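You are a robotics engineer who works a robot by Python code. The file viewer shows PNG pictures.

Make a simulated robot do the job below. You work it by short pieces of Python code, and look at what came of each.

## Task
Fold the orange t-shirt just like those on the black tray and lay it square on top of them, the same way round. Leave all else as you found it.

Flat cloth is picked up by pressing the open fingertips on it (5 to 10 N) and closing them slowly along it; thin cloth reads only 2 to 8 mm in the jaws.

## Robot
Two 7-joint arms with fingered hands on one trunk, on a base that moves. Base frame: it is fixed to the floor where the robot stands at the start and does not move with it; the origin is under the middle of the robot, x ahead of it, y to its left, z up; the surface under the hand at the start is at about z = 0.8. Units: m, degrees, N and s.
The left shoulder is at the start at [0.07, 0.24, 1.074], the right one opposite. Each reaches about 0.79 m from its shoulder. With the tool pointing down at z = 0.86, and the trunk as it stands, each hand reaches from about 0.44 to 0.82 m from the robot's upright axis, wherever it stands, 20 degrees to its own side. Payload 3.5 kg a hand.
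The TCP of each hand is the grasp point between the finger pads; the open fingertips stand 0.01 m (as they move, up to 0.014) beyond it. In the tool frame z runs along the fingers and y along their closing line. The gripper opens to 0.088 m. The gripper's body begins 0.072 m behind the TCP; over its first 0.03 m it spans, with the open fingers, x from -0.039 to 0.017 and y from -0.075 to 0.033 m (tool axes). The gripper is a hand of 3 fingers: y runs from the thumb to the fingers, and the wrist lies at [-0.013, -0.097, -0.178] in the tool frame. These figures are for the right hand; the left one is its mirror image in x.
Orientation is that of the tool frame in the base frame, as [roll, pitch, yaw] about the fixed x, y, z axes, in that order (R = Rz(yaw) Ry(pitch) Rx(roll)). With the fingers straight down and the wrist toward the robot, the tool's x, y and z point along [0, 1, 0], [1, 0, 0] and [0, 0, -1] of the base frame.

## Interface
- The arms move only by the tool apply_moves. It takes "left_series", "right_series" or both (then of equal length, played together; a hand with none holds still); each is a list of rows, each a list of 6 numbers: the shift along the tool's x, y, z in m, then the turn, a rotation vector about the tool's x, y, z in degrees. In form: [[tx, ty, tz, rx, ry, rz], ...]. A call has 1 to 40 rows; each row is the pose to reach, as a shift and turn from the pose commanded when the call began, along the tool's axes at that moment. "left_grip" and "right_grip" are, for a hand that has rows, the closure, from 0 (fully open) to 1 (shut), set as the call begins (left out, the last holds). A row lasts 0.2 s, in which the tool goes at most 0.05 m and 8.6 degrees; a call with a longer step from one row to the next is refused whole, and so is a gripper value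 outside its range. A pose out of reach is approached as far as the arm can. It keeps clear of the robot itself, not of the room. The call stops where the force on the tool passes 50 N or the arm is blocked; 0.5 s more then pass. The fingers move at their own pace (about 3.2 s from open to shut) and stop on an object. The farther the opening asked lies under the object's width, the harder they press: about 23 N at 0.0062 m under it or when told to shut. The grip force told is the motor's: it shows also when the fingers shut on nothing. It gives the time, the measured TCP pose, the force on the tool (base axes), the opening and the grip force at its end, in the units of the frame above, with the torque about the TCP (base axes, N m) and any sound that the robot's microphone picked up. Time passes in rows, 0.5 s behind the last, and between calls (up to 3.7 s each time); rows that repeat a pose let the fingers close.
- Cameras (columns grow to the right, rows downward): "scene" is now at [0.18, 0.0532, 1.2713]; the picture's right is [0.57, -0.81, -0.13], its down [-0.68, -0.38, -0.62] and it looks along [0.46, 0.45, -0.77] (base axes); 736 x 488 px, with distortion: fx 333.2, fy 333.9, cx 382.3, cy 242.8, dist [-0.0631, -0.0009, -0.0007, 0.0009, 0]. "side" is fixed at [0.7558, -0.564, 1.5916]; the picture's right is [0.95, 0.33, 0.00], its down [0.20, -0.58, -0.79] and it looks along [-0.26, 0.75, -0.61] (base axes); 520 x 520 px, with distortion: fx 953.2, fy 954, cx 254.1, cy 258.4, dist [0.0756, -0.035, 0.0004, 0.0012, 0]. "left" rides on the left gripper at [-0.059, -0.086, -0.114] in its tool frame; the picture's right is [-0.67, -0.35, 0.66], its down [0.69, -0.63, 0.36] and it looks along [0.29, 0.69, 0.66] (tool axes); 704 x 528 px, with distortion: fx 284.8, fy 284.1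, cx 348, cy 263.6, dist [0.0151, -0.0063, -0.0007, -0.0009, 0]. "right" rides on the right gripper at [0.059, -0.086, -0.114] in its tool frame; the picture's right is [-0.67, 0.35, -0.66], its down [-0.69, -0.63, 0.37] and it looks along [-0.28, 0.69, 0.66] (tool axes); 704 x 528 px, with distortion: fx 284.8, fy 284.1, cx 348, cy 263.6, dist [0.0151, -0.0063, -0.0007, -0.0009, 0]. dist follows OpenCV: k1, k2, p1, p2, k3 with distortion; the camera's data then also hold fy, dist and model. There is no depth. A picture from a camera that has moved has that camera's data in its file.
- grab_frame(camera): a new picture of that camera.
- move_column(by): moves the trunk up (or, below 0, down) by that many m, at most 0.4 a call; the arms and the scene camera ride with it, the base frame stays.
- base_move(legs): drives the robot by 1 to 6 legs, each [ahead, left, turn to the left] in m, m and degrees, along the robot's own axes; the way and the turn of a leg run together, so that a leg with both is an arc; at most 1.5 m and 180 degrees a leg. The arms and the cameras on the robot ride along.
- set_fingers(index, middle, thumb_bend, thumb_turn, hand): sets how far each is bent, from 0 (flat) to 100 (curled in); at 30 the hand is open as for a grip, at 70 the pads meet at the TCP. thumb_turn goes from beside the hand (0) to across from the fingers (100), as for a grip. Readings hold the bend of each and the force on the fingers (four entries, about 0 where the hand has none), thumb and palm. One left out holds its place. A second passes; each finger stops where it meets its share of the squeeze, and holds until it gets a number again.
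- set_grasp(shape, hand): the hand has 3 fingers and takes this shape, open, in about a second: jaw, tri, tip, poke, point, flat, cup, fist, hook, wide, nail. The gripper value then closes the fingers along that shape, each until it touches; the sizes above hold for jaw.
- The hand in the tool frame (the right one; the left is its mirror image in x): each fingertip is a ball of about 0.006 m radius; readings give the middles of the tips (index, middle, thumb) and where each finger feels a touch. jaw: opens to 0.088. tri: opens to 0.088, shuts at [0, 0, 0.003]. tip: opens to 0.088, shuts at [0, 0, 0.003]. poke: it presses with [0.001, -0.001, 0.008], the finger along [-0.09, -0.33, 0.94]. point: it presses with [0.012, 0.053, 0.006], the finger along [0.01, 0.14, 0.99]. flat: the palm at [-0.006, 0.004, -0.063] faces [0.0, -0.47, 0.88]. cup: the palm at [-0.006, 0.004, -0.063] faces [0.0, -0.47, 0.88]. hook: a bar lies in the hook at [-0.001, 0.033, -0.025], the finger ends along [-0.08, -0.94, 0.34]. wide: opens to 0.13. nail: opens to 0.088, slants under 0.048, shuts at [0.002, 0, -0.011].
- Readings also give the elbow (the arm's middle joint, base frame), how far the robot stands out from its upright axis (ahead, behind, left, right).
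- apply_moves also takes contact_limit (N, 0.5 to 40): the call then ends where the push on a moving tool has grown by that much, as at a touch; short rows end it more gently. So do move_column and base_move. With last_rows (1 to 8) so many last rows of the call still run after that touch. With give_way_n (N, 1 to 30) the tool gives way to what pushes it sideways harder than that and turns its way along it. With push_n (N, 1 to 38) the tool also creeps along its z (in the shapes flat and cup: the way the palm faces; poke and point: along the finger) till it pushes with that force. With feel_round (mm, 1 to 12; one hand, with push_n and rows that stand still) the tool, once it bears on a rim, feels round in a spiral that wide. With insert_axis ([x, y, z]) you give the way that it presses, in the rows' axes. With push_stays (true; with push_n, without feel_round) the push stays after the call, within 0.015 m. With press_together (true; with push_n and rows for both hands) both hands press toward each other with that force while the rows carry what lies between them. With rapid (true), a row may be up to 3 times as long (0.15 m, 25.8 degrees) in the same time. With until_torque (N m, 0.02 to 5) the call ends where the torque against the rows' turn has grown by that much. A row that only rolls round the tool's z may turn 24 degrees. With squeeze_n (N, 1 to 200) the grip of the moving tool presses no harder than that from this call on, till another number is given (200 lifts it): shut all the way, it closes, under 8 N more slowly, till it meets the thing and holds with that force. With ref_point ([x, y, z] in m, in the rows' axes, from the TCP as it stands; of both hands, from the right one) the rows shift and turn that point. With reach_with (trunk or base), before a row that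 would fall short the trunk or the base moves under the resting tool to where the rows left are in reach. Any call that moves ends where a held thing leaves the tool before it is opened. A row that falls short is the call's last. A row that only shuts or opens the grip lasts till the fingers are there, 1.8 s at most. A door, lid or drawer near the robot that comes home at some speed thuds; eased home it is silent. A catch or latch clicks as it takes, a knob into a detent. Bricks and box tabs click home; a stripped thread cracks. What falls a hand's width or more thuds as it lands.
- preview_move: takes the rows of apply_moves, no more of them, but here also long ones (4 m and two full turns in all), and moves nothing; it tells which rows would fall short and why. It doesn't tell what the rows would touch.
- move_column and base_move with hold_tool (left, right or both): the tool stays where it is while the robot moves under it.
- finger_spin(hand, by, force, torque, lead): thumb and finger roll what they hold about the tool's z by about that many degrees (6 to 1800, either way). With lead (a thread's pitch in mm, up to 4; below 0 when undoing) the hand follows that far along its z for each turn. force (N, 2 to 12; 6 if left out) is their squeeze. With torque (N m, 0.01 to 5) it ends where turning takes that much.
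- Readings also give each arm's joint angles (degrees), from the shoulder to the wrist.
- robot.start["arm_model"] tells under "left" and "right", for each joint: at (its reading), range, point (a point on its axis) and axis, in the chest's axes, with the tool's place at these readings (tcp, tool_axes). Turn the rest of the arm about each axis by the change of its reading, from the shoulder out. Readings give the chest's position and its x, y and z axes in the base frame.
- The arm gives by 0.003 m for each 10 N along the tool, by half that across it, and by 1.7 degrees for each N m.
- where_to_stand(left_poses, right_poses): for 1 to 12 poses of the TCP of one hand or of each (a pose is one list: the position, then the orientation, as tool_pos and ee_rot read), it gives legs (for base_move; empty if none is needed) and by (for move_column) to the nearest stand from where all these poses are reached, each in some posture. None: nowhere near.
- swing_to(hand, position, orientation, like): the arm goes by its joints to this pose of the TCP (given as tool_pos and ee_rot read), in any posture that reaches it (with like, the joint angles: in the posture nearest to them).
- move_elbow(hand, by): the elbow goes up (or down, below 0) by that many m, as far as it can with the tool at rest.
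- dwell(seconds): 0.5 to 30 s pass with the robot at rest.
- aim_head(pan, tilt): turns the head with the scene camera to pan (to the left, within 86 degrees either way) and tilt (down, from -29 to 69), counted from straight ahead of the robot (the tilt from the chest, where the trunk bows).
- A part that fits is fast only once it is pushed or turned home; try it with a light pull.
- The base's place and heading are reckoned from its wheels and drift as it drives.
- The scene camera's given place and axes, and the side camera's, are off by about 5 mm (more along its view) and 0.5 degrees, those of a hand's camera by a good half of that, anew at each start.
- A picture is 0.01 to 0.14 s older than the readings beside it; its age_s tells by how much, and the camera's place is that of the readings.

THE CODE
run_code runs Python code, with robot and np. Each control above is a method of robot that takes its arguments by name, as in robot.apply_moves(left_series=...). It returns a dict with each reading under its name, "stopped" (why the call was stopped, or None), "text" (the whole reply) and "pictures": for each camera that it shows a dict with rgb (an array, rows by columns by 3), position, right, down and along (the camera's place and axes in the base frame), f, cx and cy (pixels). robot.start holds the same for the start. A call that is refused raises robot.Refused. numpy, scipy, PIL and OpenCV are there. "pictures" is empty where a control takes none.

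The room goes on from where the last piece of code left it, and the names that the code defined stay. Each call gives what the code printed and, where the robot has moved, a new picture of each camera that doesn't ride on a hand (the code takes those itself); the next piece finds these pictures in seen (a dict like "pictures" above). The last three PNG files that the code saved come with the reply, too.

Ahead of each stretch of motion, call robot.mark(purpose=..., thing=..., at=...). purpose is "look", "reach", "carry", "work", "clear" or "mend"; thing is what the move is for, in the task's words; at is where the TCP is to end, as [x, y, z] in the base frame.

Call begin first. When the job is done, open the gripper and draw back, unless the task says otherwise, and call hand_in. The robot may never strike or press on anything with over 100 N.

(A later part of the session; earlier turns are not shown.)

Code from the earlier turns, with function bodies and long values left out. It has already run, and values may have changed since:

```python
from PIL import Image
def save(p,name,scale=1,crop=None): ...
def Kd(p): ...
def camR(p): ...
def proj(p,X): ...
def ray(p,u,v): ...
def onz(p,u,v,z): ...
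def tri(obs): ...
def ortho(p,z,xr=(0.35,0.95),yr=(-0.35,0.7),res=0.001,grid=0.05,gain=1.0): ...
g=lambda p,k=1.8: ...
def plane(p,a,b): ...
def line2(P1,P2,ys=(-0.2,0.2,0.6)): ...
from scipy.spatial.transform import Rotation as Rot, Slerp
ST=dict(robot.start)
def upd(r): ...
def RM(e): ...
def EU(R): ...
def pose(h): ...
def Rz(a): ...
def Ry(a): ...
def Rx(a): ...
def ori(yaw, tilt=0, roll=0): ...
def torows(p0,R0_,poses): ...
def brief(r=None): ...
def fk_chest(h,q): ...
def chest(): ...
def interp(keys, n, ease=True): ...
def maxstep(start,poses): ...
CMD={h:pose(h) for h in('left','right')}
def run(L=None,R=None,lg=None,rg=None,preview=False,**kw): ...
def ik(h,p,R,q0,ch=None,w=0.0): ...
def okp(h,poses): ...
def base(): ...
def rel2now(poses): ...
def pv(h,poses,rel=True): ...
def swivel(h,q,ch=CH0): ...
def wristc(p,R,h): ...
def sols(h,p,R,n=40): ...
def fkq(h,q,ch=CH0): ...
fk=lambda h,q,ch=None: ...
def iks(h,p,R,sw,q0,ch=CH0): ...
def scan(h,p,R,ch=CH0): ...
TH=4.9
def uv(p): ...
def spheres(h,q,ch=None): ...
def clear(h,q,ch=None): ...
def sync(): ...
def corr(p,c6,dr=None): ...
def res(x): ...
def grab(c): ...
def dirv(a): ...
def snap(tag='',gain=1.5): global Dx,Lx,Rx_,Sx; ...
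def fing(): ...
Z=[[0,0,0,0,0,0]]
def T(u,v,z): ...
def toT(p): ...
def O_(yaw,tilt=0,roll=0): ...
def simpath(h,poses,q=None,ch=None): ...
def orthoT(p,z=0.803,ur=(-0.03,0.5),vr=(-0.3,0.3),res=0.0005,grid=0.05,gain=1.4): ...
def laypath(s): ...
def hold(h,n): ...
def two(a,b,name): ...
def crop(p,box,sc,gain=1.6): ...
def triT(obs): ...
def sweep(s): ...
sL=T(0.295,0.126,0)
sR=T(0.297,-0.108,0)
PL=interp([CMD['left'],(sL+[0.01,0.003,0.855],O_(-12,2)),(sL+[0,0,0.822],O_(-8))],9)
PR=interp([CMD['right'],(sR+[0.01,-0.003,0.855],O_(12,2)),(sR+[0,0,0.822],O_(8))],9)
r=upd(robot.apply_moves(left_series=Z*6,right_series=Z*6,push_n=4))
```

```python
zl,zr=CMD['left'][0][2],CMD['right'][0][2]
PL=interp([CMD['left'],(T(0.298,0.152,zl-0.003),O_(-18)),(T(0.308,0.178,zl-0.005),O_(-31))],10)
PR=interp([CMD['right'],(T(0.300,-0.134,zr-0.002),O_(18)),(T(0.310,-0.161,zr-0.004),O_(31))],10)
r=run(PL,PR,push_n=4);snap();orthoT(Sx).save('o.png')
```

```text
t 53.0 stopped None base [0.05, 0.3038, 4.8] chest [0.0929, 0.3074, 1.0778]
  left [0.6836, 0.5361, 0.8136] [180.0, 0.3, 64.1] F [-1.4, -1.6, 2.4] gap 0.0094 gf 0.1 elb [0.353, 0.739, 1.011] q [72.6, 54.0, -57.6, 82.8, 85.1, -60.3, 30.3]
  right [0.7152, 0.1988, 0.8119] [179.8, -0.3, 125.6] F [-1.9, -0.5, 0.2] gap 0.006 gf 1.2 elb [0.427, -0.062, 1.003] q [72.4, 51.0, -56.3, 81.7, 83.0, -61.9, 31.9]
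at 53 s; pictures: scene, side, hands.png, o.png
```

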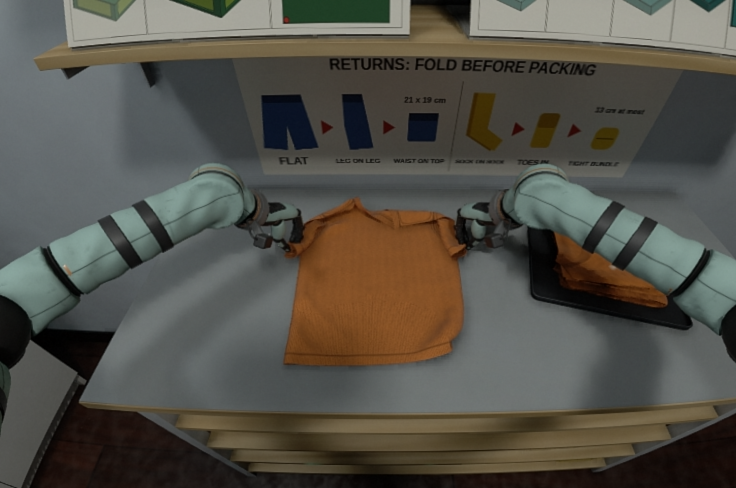

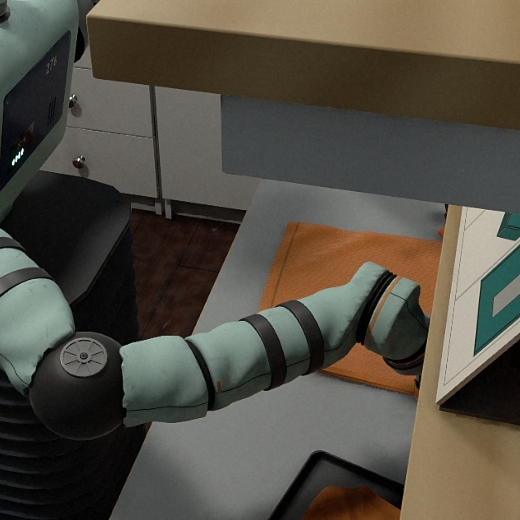

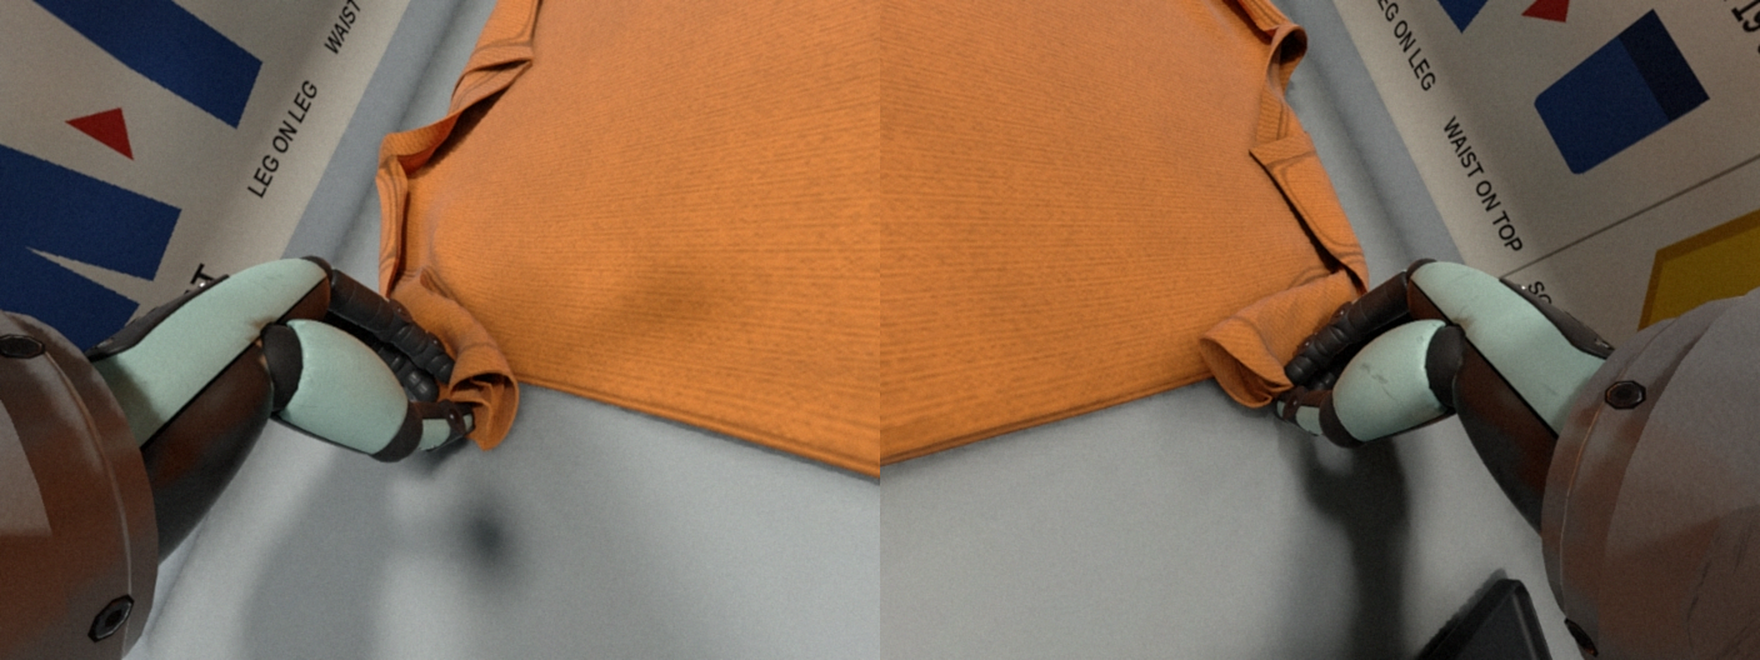

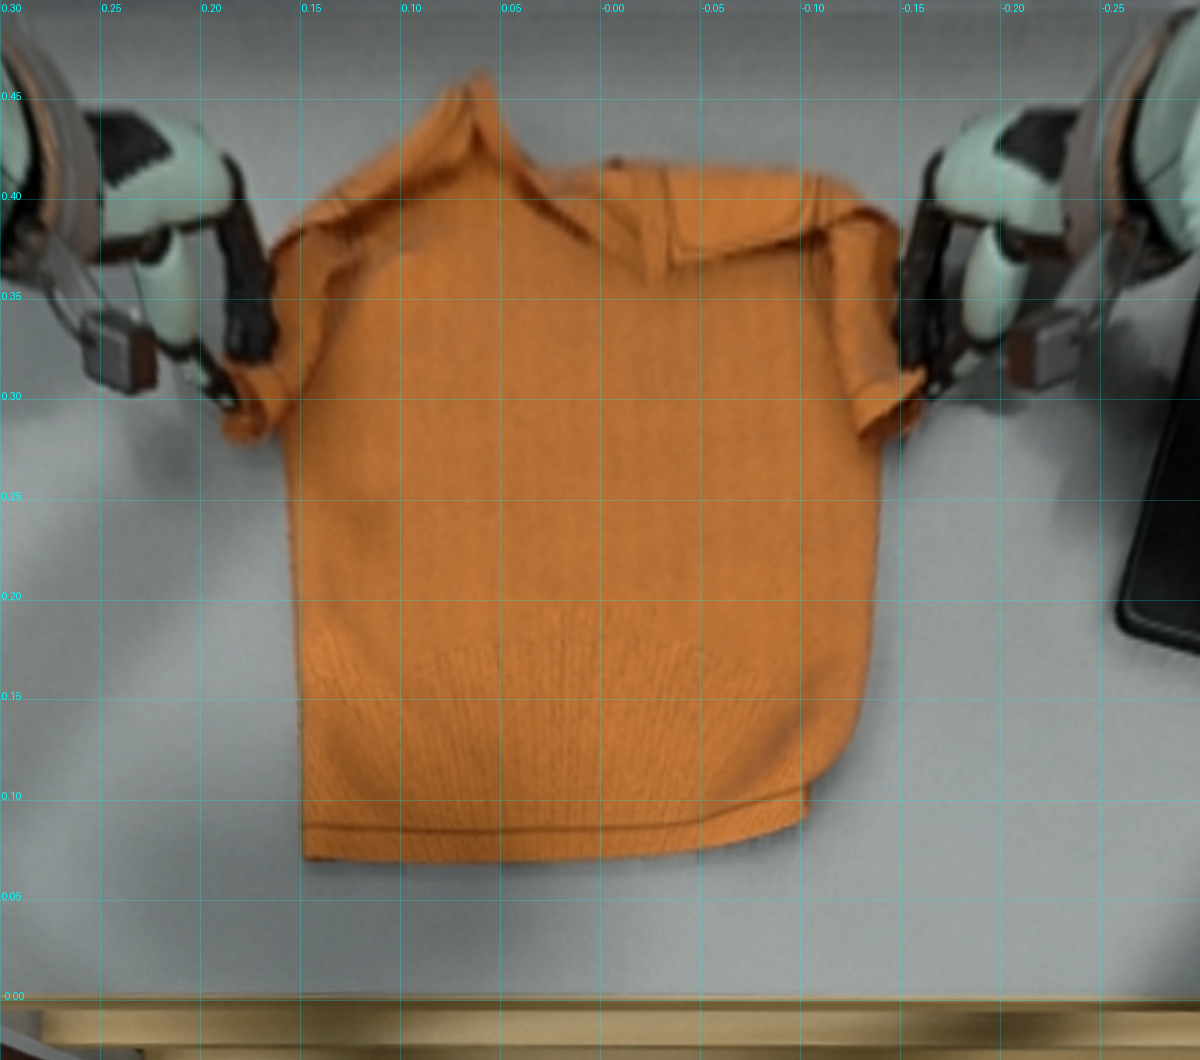

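```python
zl,zr=CMD['left'][0][2],CMD['right'][0][2]
PL=interp([CMD['left'],(T(0.326,0.208,zl-0.003),O_(-43)),(T(0.356,0.234,zl-0.004),O_(-55))],12)
PR=interp([CMD['right'],(T(0.328,-0.192,zr-0.002),O_(43)),(T(0.358,-0.218,zr-0.003),O_(55))],12)
r=run(PL,PR,push_n=5);snap();orthoT(Sx).save('o.png')
```

```text
t 56.0 stopped None base [0.0499, 0.3038, 4.8] chest [0.0914, 0.3072, 1.078]
  left [0.7272, 0.596, 0.8116] [179.9, -0.1, 39.9] F [-3.7, -1.4, 4.9] gap 0.0085 gf 0.0 elb [0.385, 0.691, 1.006] q [76.4, 43.2, -46.8, 44.7, 116.0, -73.8, -28.6]
  right [0.7678, 0.1476, 0.8102] [-180.0, -0.3, 150.4] F [-1.7, 0.3, 7.0] gap 0.0067 gf 0.8 elb [0.45, -0.008, 1.004] q [77.1, 40.5, -45.5, 43.1, 114.1, -74.5, -27.8]
at 56 s; pictures: scene, side, hands.png, o.png
```

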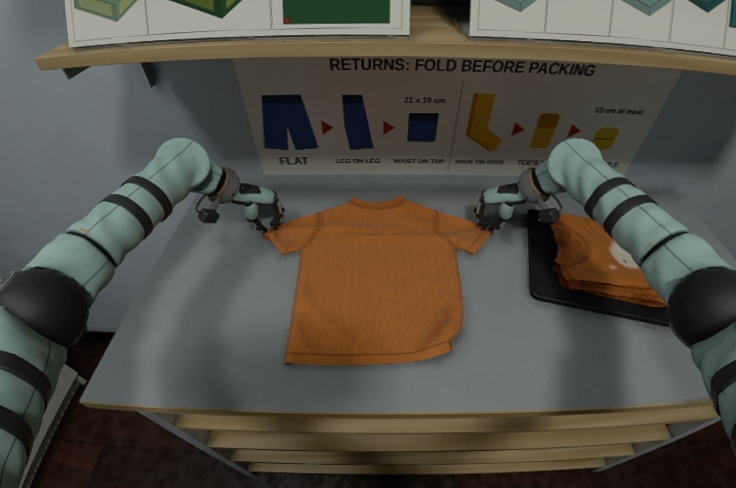

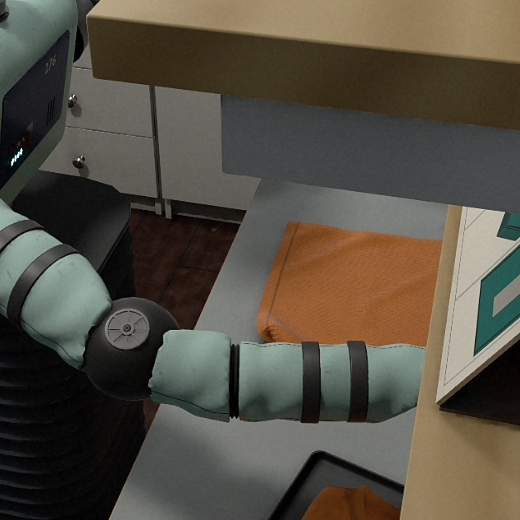

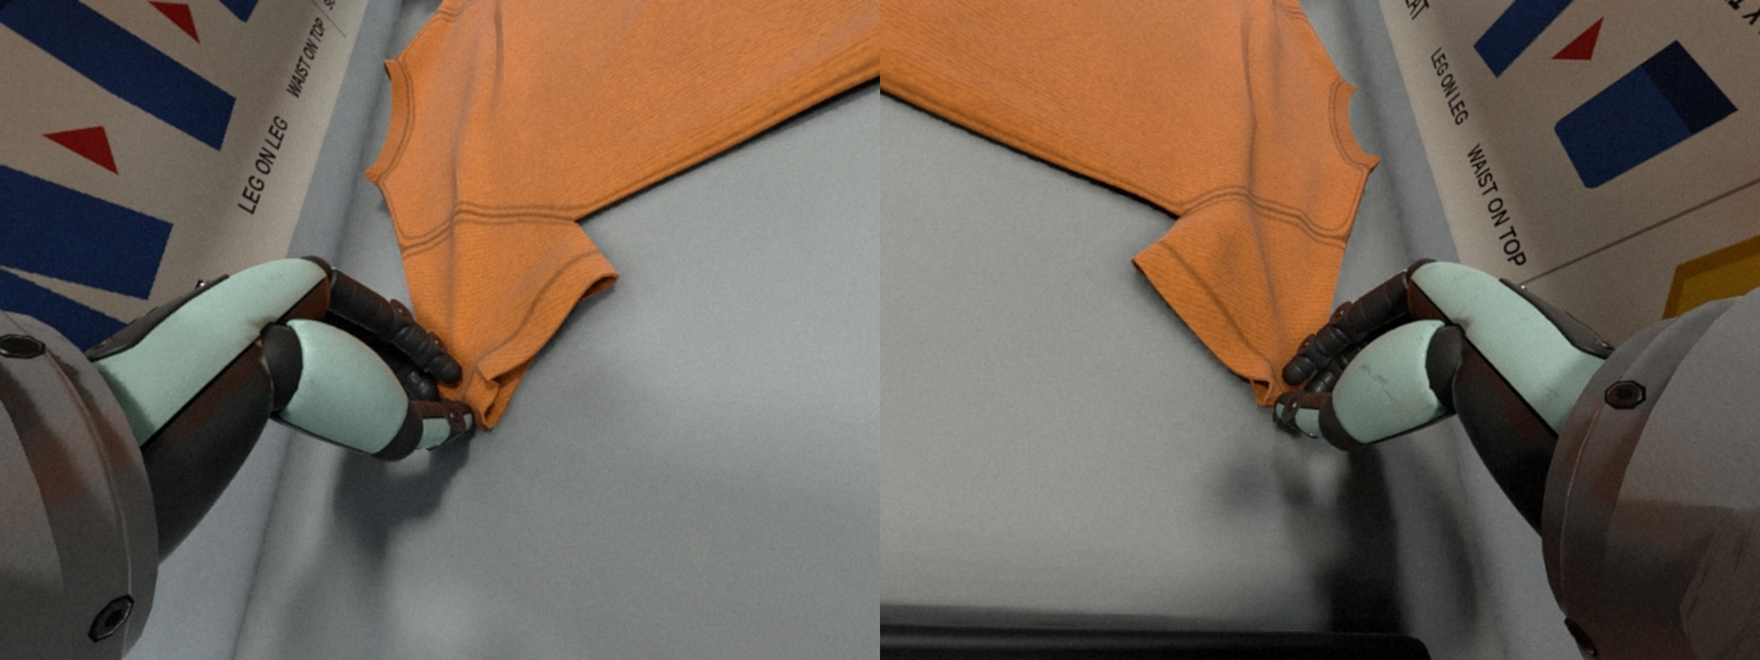

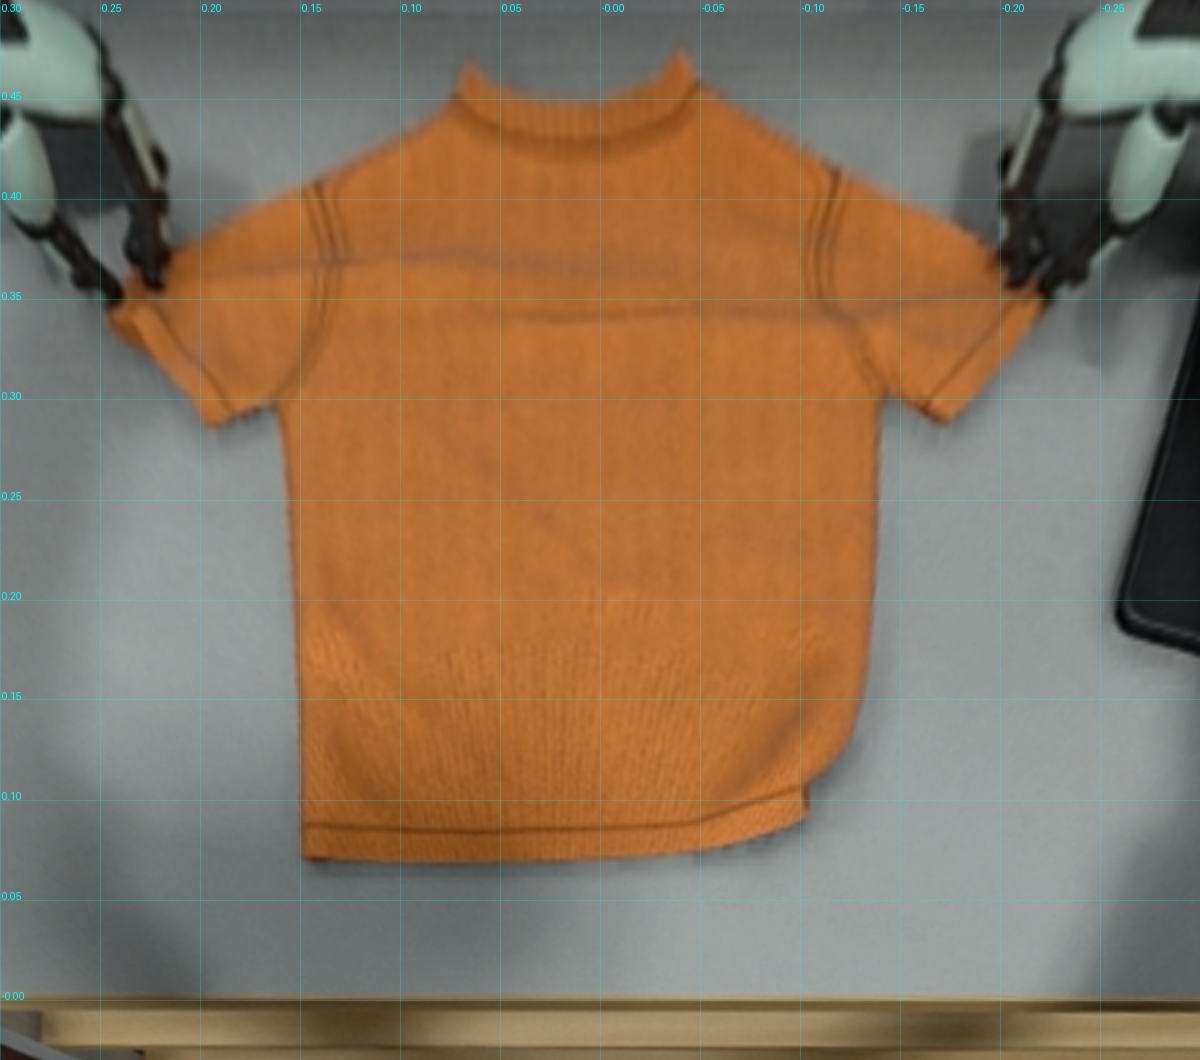

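```python
sync()
robot.mark(purpose='reach',thing='orange t-shirt, left cuff and left hem corner',at=list(map(float,T(0.35,0.222,0.81))))
PL=interp([CMD['left'],(T(0.356,0.236,0.835),O_(-56)),(T(0.352,0.232,0.85),O_(-58)),(T(0.35,0.228,0.85),O_(-60)),(T(0.35,0.226,0.845),O_(-60))],20)
PR=interp([CMD['right'],(T(0.335,-0.20,0.85),O_(58,4)),(T(0.23,-0.08,0.875),O_(75,5)),(T(0.12,0.07,0.87),O_(97)),(T(0.092,0.135,0.84),O_(105))],20)
print(maxstep(CMD['right'],PR),min(simpath('left',PL)[0]),min(simpath('right',PR)[0]))
r=run(PL,PR,preview=True)
if 'every row' in r['text']:
    r=run(PL,PR,lg=0.68,rg=0.68);snap();orthoT(Sx).save('o.png')
```

```text
(np.float64(0.052773421054614016), np.float64(5.6272735102403715)) (np.float64(0.055), np.float64(0.0)) (np.float64(0.048), np.float64(0.0))
every row is in reach
left fingertips at the last pose, as now bent (base frame): [[0.725, 0.576, 0.839], [0.735, 0.585, 0.839], [0.716, 0.597, 0.839]]
right fingertips at the last pose, as now bent (base frame): [[0.467, 0.482, 0.831], [0.48, 0.487, 0.831], [0.477, 0.469, 0.833]]
Traceback (most recent call last):
  File "code32", line 9, in <module>
    r=run(PL,PR,lg=0.68,rg=0.68);snap();orthoT(Sx).save('o.png')
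  File "code5", line 25, in run
    r=upd(robot.apply_moves(**a,**kw))
          ~~~~~~~~~~~~~~~~~^^^^^^^^^^
Refused: row 12 steps farther than a row can; nothing moved
at 57 s; pictures: scene, side
```

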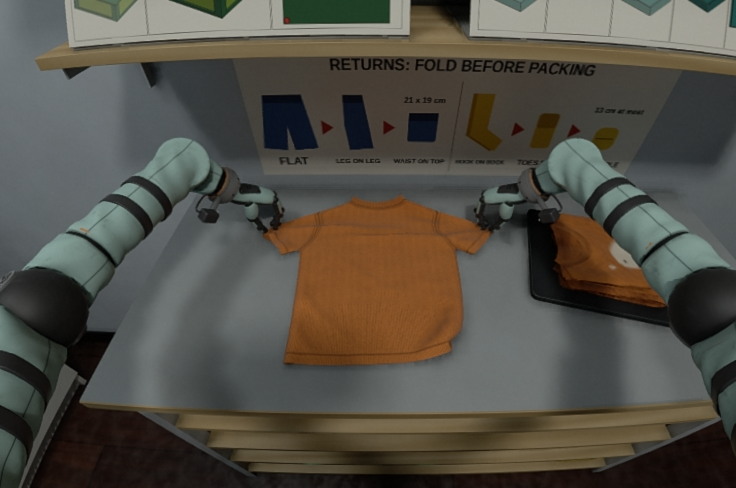

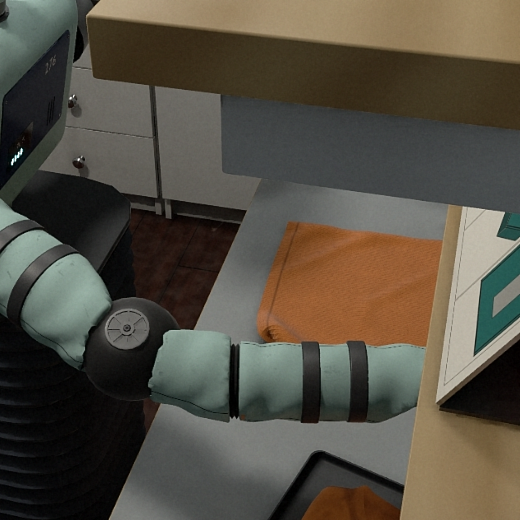

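```python
from scipy.interpolate import PchipInterpolator
def path(keys,n,rw=0.004):
    P=np.array([k[0] for k in keys],float);Rs=Rot.from_matrix([k[1] for k in keys])
    d=np.hypot(np.linalg.norm(np.diff(P,axis=0),axis=1),rw*np.degrees((Rs[:-1].inv()*Rs[1:]).magnitude()))+1e-6
    t=np.r_[0,np.cumsum(d)]/d.sum();f=PchipInterpolator(t,P,axis=0);sl=Slerp(t,Rs)
    s=np.linspace(0,1,n+1)[1:];s=np.clip(0.35*s+0.65*(3*s**2-2*s**3),0,1)
    return [(f(x),sl(x).as_matrix()) for x in s]
PL=path([CMD['left'],(T(0.356,0.236,0.835),O_(-56)),(T(0.35,0.228,0.845),O_(-60))],7);PL+=[PL[-1]]*15
PR=path([CMD['right'],(T(0.356,-0.218,0.832),O_(55,1)),(T(0.32,-0.19,0.86),O_(58,4)),(T(0.23,-0.08,0.875),O_(75,5)),(T(0.12,0.08,0.87),O_(97)),(T(0.092,0.135,0.84),O_(105))],22)
print(maxstep(CMD['right'],PR),min(simpath('left',PL)[0]),min(simpath('right',PR)[0]))
r=run(PL,PR,lg=0.68,rg=0.68);snap();orthoT(Sx).save('o.png');fing()
```

```text
(np.float64(0.02918842137707972), np.float64(3.3640113572944466)) (np.float64(0.06), np.float64(0.0)) (np.float64(0.047), np.float64(0.0))
t 63.0 stopped None base [0.05, 0.3038, 4.8] chest [0.0934, 0.3086, 1.0784]
  left [0.7219, 0.5907, 0.8425] [-179.7, 0.2, 34.8] F [-1.1, 0.1, -0.7] gap 0.0313 gf 0.0 elb [0.386, 0.695, 1.02] q [78.4, 44.6, -45.7, 47.1, 119.2, -80.5, -27.7]
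  right [0.4747, 0.4767, 0.8342] [-179.4, -0.1, -160.2] F [0.8, -3.7, 0.0] gap 0.0265 gf 0.1 elb [0.455, 0.11, 0.988] q [83.0, 19.0, -61.9, 85.8, 108.2, -76.9, -7.2]
    left ff [0.0, 0.0, 0.0, 0.0, 0.0, 0.0] tips [[-0.0047, 0.0211, 0.0019], [0.0091, 0.0198, 0.0029], [-0.0004, -0.0204, 0.0016]]
    right ff [0.1, 0.0, 0.1, 0.0, 0.0, 0.1] tips [[0.005, 0.0201, 0.0043], [-0.0093, 0.0204, 0.0034], [-0.0004, -0.0205, 0.0028]]
at 63 s; pictures: scene, side, hands.png, o.png
```

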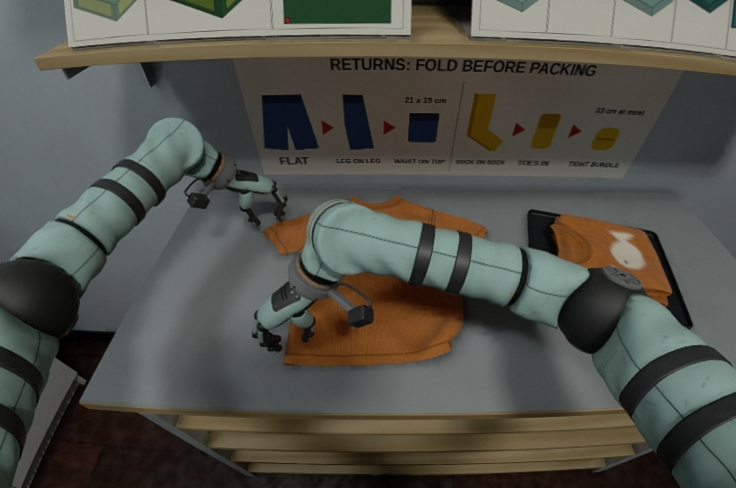

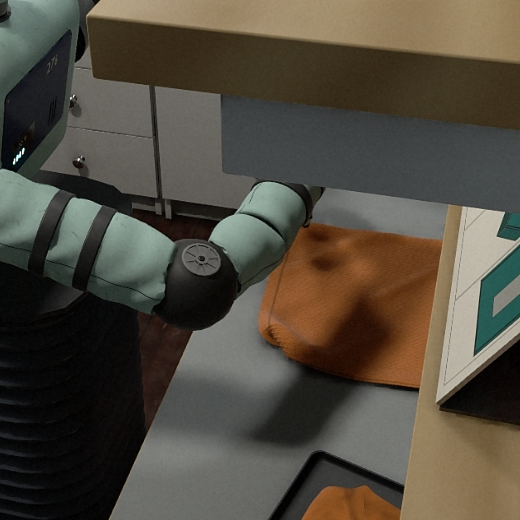

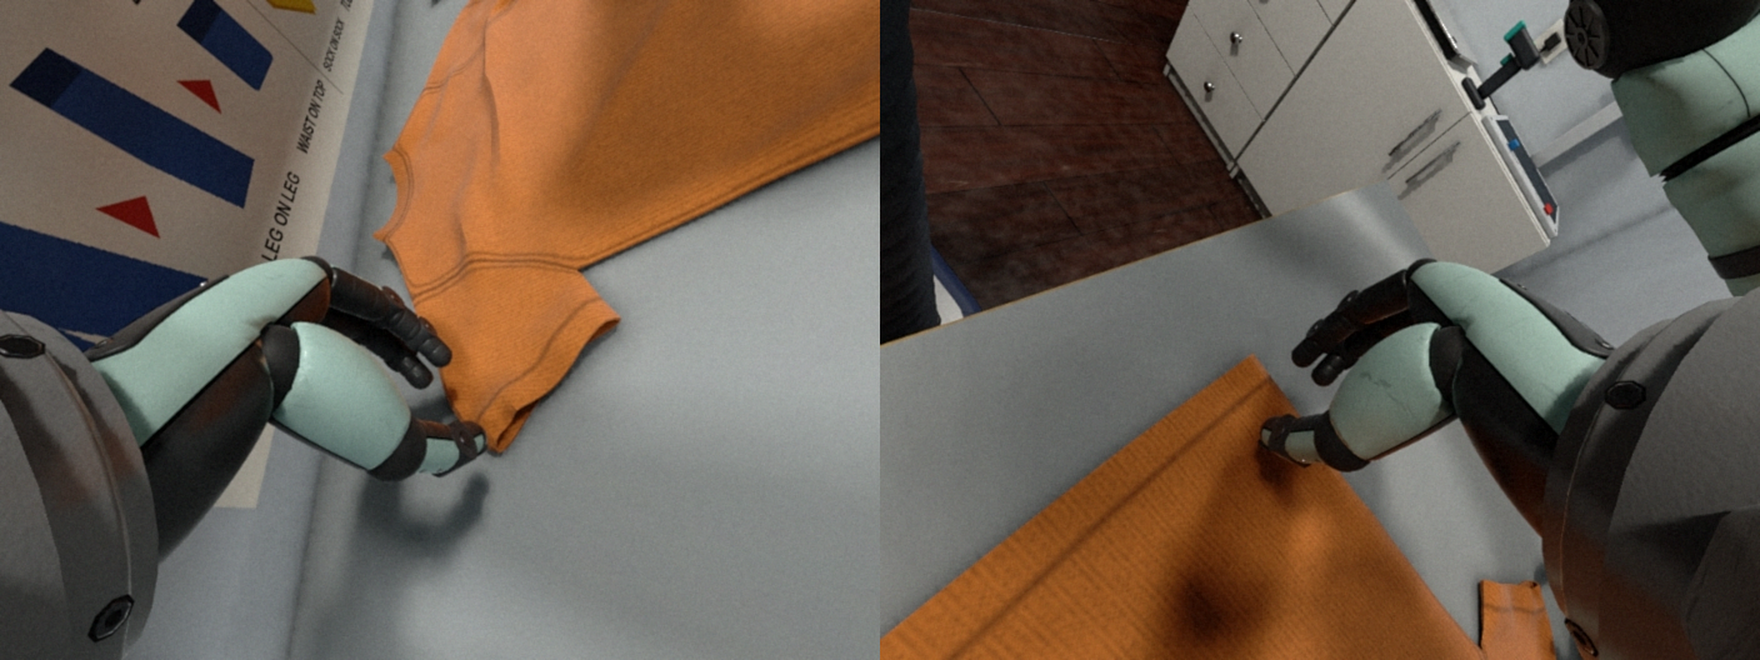

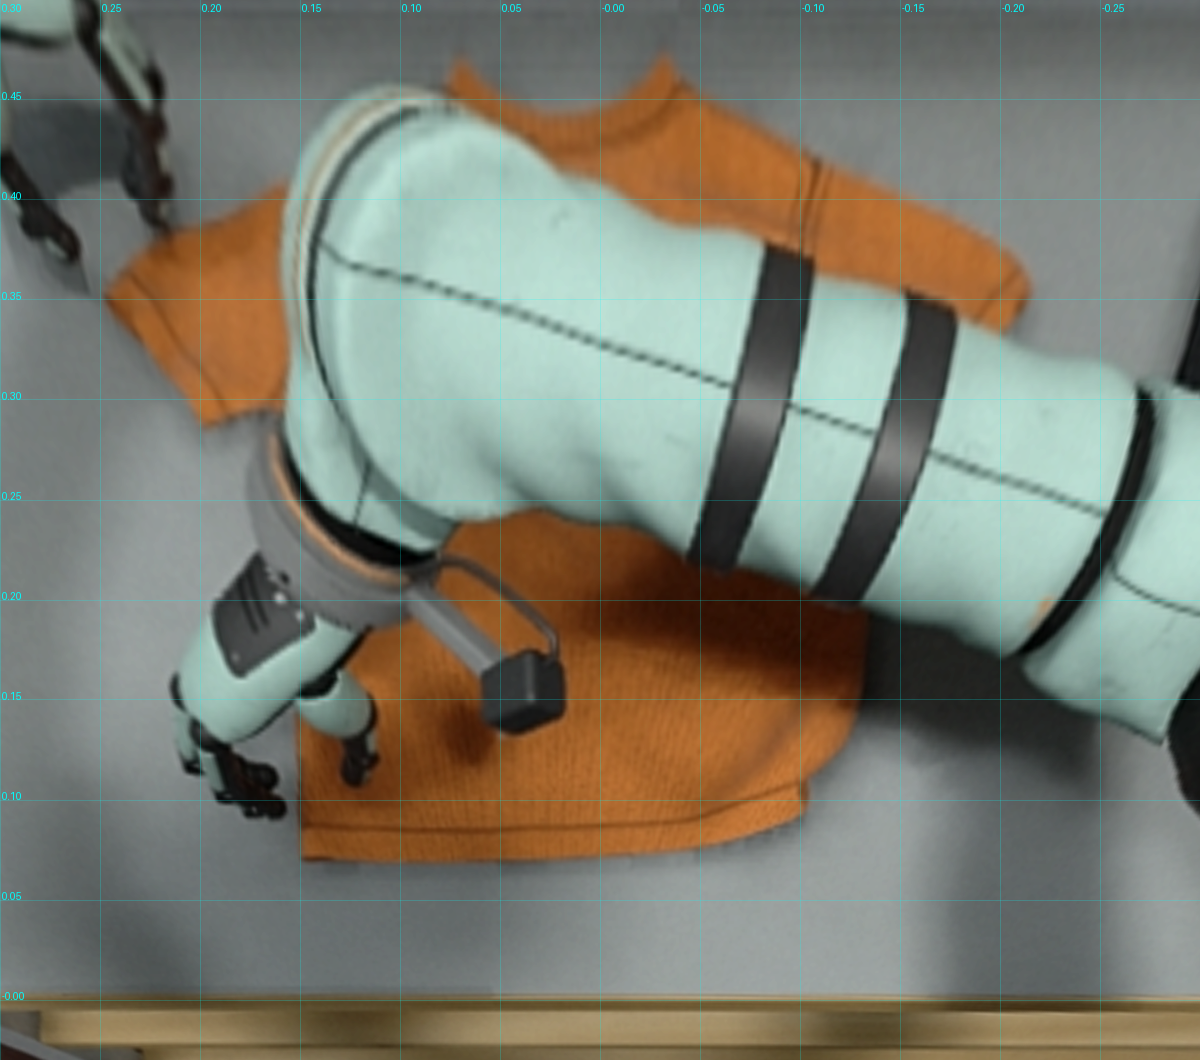

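```python
sync()
two(orthoT(Lx,0.803,(0.22,0.48),(0.0,0.28),0.0003,0.02),orthoT(Rx_,0.802,(0.03,0.29),(-0.02,0.2),0.0003,0.02),'o.png')
print(toT(CMD['left'][0]),toT(CMD['right'][0]))
```

```text
[0.3502 0.2286 0.8425] [0.0942 0.1362 0.8342]
at 63 s; pictures: o.png
```

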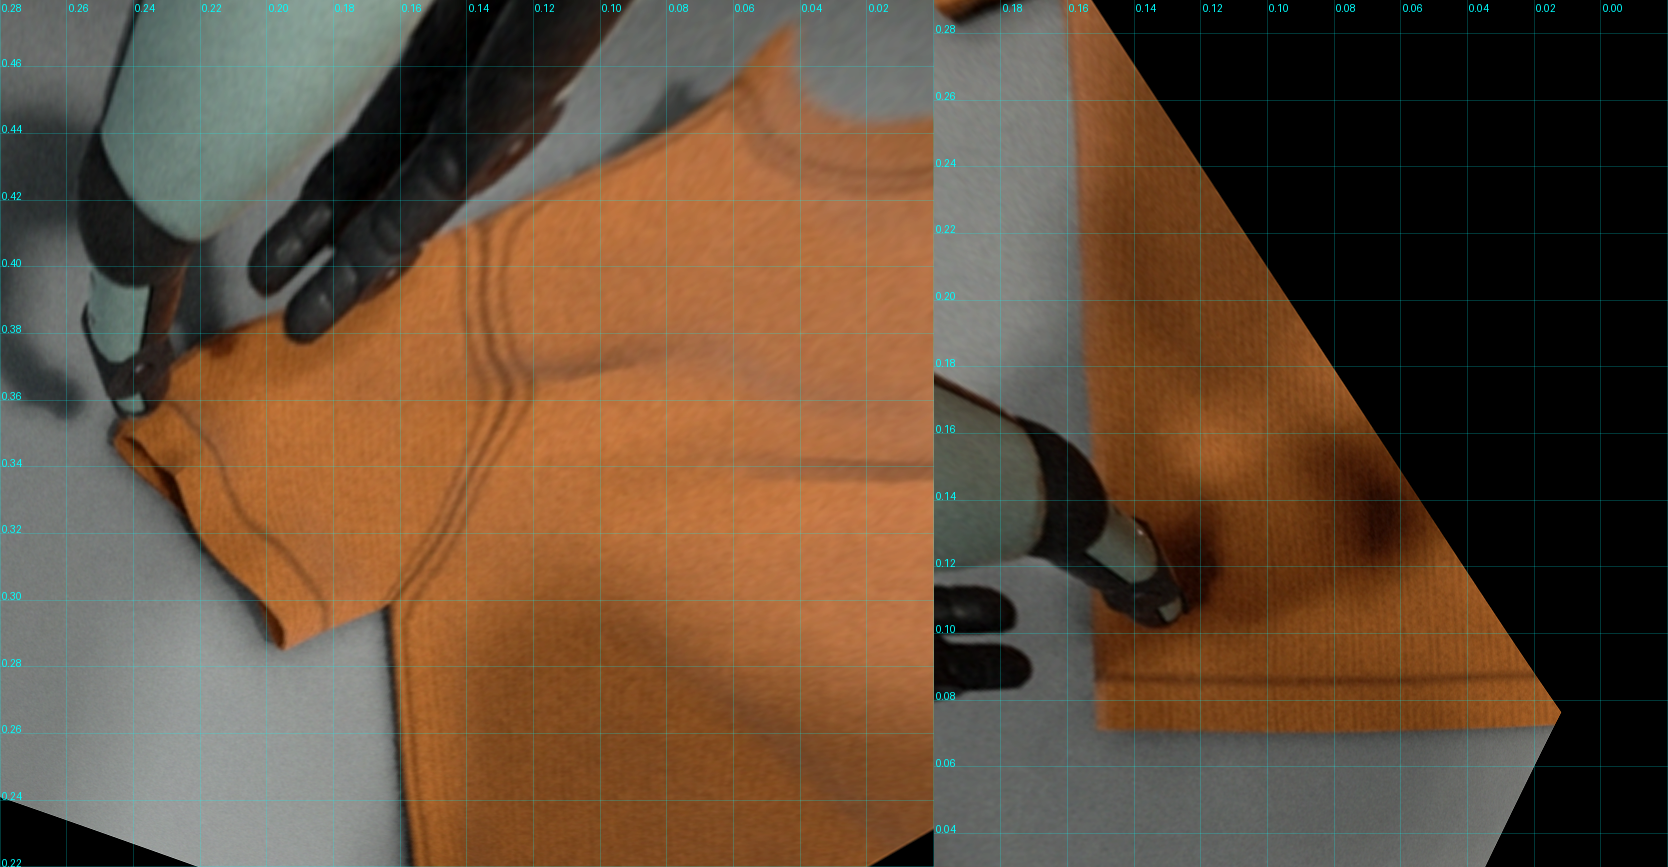

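```python
def pinch(pl,Rl,pr,Rr,zl=0.8125,zr=0.8125,F=7,n=5,nclose=8):
    sync()
    PL=path([CMD['left'],(np.r_[pl[:2],zl],Rl)],n);PR=path([CMD['right'],(np.r_[pr[:2],zr],Rr)],n)
    run(PL,PR)
    r=upd(robot.apply_moves(left_series=Z*6,right_series=Z*6,push_n=F));brief(r)
    r=upd(robot.apply_moves(left_series=Z*nclose,right_series=Z*nclose,left_grip=1,right_grip=1,push_n=F));brief(r);fing();sync()
robot.mark(purpose='reach',thing='orange t-shirt, left cuff and left hem corner',at=list(map(float,T(0.343,0.221,0.81))))
pinch(T(0.343,0.221,0),O_(-62),T(0.090,0.136,0),O_(105))
snap()
```

```text
t 64.5 stopped None base [0.05, 0.3038, 4.8] chest [0.0933, 0.3086, 1.0784]
  left [0.7156, 0.5826, 0.8127] [179.9, 0.1, 33.1] F [-0.7, 0.4, 0.2] gap 0.0313 gf 0.0 elb [0.383, 0.693, 1.003] q [75.4, 43.2, -45.1, 47.8, 117.8, -78.0, -30.9]
  right [0.4701, 0.4761, 0.8127] [-179.8, 0.0, -160.2] F [1.3, -1.8, 3.0] gap 0.0265 gf 0.0 elb [0.45, 0.108, 0.973] q [80.2, 18.5, -62.7, 85.9, 105.5, -75.0, -8.7]
t 66.2 stopped None base [0.05, 0.3038, 4.8] chest [0.092, 0.3077, 1.0785]
  left [0.7156, 0.5806, 0.8111] [179.8, -0.1, 32.7] F [0.1, 0.6, 6.7] gap 0.0216 gf 1.0 elb [0.383, 0.691, 1.002] q [75.3, 42.7, -44.9, 47.2, 117.7, -77.9, -31.8]
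  right [0.4701, 0.4761, 0.8108] [179.9, 0.2, -160.2] F [0.6, -3.0, 5.1] gap 0.0281 gf 0.2 elb [0.449, 0.108, 0.971] q [79.9, 18.3, -62.6, 85.5, 105.2, -74.7, -9.4]
t 69.6 stopped None base [0.05, 0.3038, 4.8] chest [0.0921, 0.3078, 1.0785]
  left [0.7163, 0.5814, 0.8106] [179.9, -0.2, 32.8] F [0.5, 0.9, 7.0] gap 0.0051 gf 22.8 elb [0.384, 0.69, 1.002] q [75.4, 42.6, -44.9, 46.7, 117.6, -78.0, -32.0]
  right [0.4701, 0.4758, 0.8105] [179.8, 0.2, -160.2] F [2.6, -1.7, 7.5] gap 0.0 gf 22.8 elb [0.449, 0.108, 0.971] q [79.8, 18.4, -62.6, 85.6, 105.1, -74.6, -9.5]
    left ff [0.0, 0.1, 0.0, 0.0, 0.1, 0.1] tips [[-0.0069, 0.0077, 0.0029], [0.0071, 0.0036, 0.0019], [-0.002, -0.0026, 0.0002]]
    right ff [0.0, 0.0, 0.1, 0.1, 0.0, 0.0] tips [[0.0043, -0.0021, 0.0021], [-0.0094, -0.0012, 0.0022], [0.0, -0.0138, 0.0013]]
at 70 s; pictures: scene, side, hands.png
```

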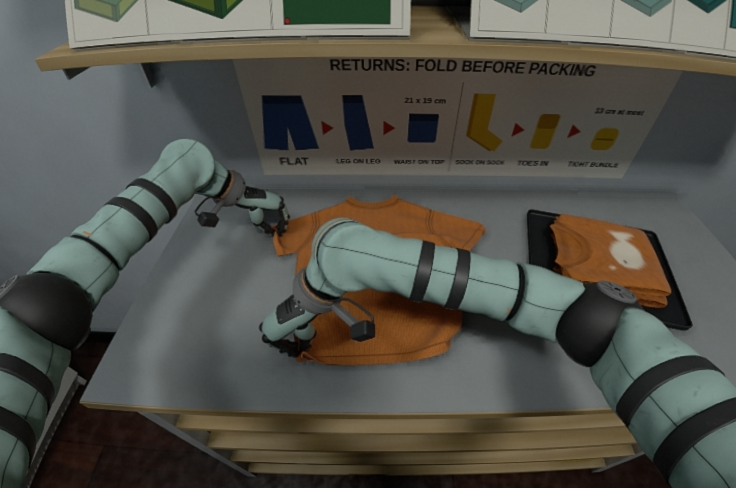

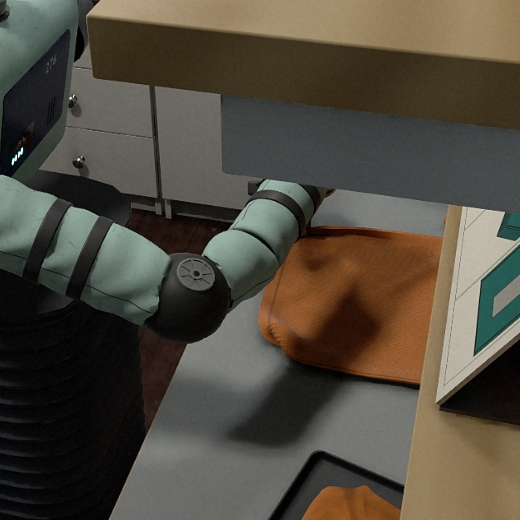

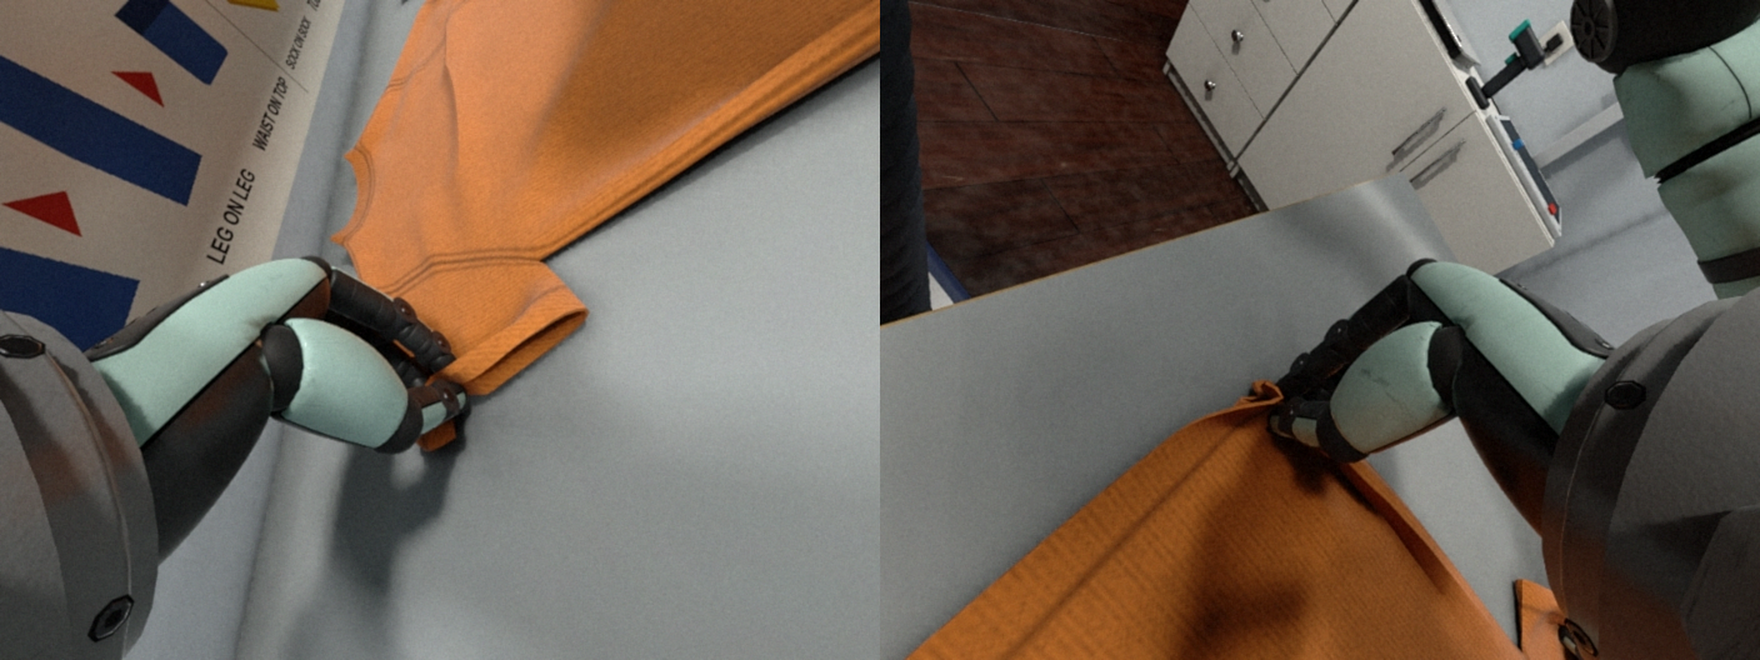

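```python
def lean(l,R): return Rz(TH)@Ry(-l)@Rz(-TH)@R
def arc(p0,p1,h,Rf,n):
    s=np.linspace(0,1,n+1)[1:];s=0.5*s+0.5*(3*s**2-2*s**3);o=[]
    for x in s:
        a=(1-np.cos(np.pi*x))/2;p=p0*(1-a)+p1*a;p[2]=p0[2]+(p1[2]-p0[2])*x+h*np.sin(np.pi*x);o.append((p,Rf(x)))
    return o
sm=lambda x:np.clip(x,0,1)**2*(3-2*np.clip(x,0,1))
n=24
pL0=CMD['left'][0].copy();pR0=CMD['right'][0].copy()
PL=arc(pL0,T(0.361,-0.010,0.832),0.072,lambda x:lean(22*sm(x/0.4),O_(-62-10*sm(x),-18*sm((x-0.3)/0.7))),n)
PR=arc(pR0,T(0.093,0.052,0.826),0.031,lambda x:O_(105-10*sm(x),42*sm(x)),n)
print(maxstep(CMD['left'],PL),maxstep(CMD['right'],PR))
o,q=simpath('left',PL);print(min(o),max(a[1] for a in o),q)
o,q=simpath('right',PR);print(min(o),max(a[1] for a in o),q,clear('right',q))
r=run(PL,PR,preview=True)
if 'every row' in r['text'] and min(simpath('left',PL)[0])[0]>0.03:
    robot.mark(purpose='work',thing='orange t-shirt: fold the left side in',at=list(map(float,PL[-1][0])))
    r=run(PL,PR);snap();orthoT(Sx).save('o.png');fing()
```

```text
(np.float64(0.01885994145562748), np.float64(3.7055794141957747)) (np.float64(0.006917872131933991), np.float64(3.35611594014813))
(np.float64(0.022), np.float64(0.0)) 0.0 [ 91.2286  15.8163 -58.9538  40.7532  85.4362 -66.7705 -15.0832]
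(np.float64(0.142), np.float64(0.0)) 0.0 [ 43.5225  28.7997 -36.178   98.6277 120.966  -59.7006 -46.5356] (np.float64(0.232), np.float64(0.004))
every row is in reach
left fingertips at the last pose, as now bent (base frame): [[0.751, 0.346, 0.821], [0.762, 0.355, 0.828], [0.75, 0.357, 0.828]]
right fingertips at the last pose, as now bent (base frame): [[0.476, 0.392, 0.821], [0.49, 0.394, 0.821], [0.482, 0.384, 0.813]]
at 74 s; pictures: scene, side
```

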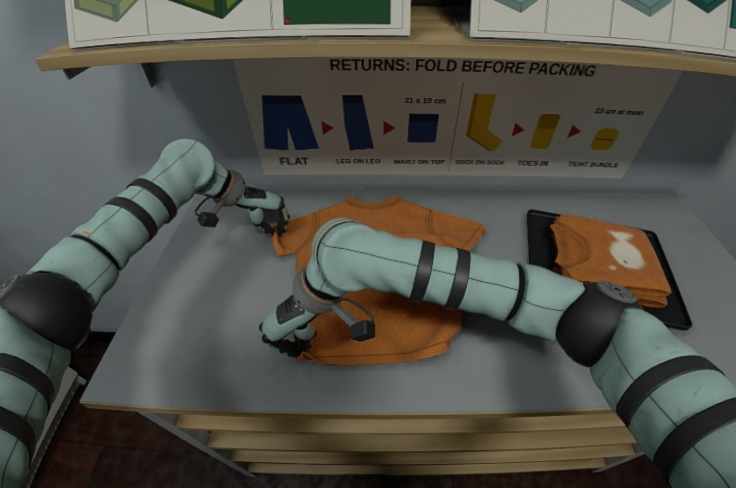

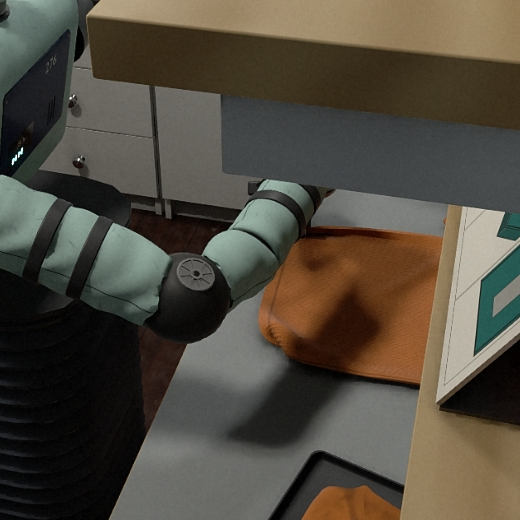

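```python
def simfull(h,poses):
    q=np.array(ST[h+'_joint angles'],float);c=[];E=0
    for p,R in poses:
        q,e,a=ik(h,np.array(p),R,q);c.append(clear(h,q));E=max(E,e)
    c=np.array(c);print(h,'shelf',c[:,0].min(),'table',c[:,1].min(),'err',round(E,4),np.round(q));return c[:,0].min()
PL=arc(pL0,T(0.361,-0.010,0.832),0.062,lambda x:lean(28*sm(x/0.4),O_(-62-10*sm(x),-15*sm((x-0.4)/0.6))),n)
PR=arc(pR0,T(0.093,0.052,0.826),0.031,lambda x:O_(105-10*sm(x),28*sm(x)),n)
c=simfull('left',PL);simfull('right',PR)
r=run(PL,PR,preview=True)
if 'every row' in r['text'] and c>0.035:
    robot.mark(purpose='work',thing='orange t-shirt: fold the left side in',at=list(map(float,PL[-1][0])))
    r=run(PL,PR);snap();orthoT(Sx).save('o.png');fing()
```

```text
left shelf 0.048 table 0.036 err 0.0 [ 86.  20. -57.  54.  74. -62. -10.]
right shelf 0.139 table 0.033 err 0.0 [ 53.  34. -44. 103. 110. -59. -29.]
every row is in reach
left fingertips at the last pose, as now bent (base frame): [[0.752, 0.346, 0.822], [0.762, 0.355, 0.829], [0.749, 0.356, 0.827]]
right fingertips at the last pose, as now bent (base frame): [[0.476, 0.391, 0.821], [0.49, 0.394, 0.821], [0.483, 0.382, 0.816]]
t 83.3 stopped None base [0.05, 0.3038, 4.8] chest [0.0932, 0.3069, 1.0784]
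  left [0.7529, 0.3547, 0.8283] [-174.4, -26.4, 25.1] F [-1.1, -1.7, 0.6] gap 0.0028 gf 23.1 elb [0.422, 0.57, 1.005] q [85.1, 21.0, -56.6, 55.4, 73.7, -62.3, -9.4]
  right [0.4811, 0.3922, 0.8244] [152.3, -0.2, -170.3] F [1.0, -3.6, 1.9] gap 0.0 gf 23.6 elb [0.386, -0.022, 0.892] q [53.5, 34.7, -44.9, 103.7, 109.0, -58.5, -28.0]
    left ff [0.0, 0.1, 0.0, 0.0, 0.0, 0.1] tips [[-0.0069, 0.0077, 0.0029], [0.01, 0.003, 0.0023], [-0.003, -0.002, 0.0]]
    right ff [0.0, 0.0, 0.0, 0.0, 0.0, 0.0] tips [[0.0043, -0.0021, 0.0021], [-0.0091, -0.0029, 0.002], [0.0006, -0.0139, 0.0023]]
at 84 s; pictures: scene, side, hands.png, o.png
```

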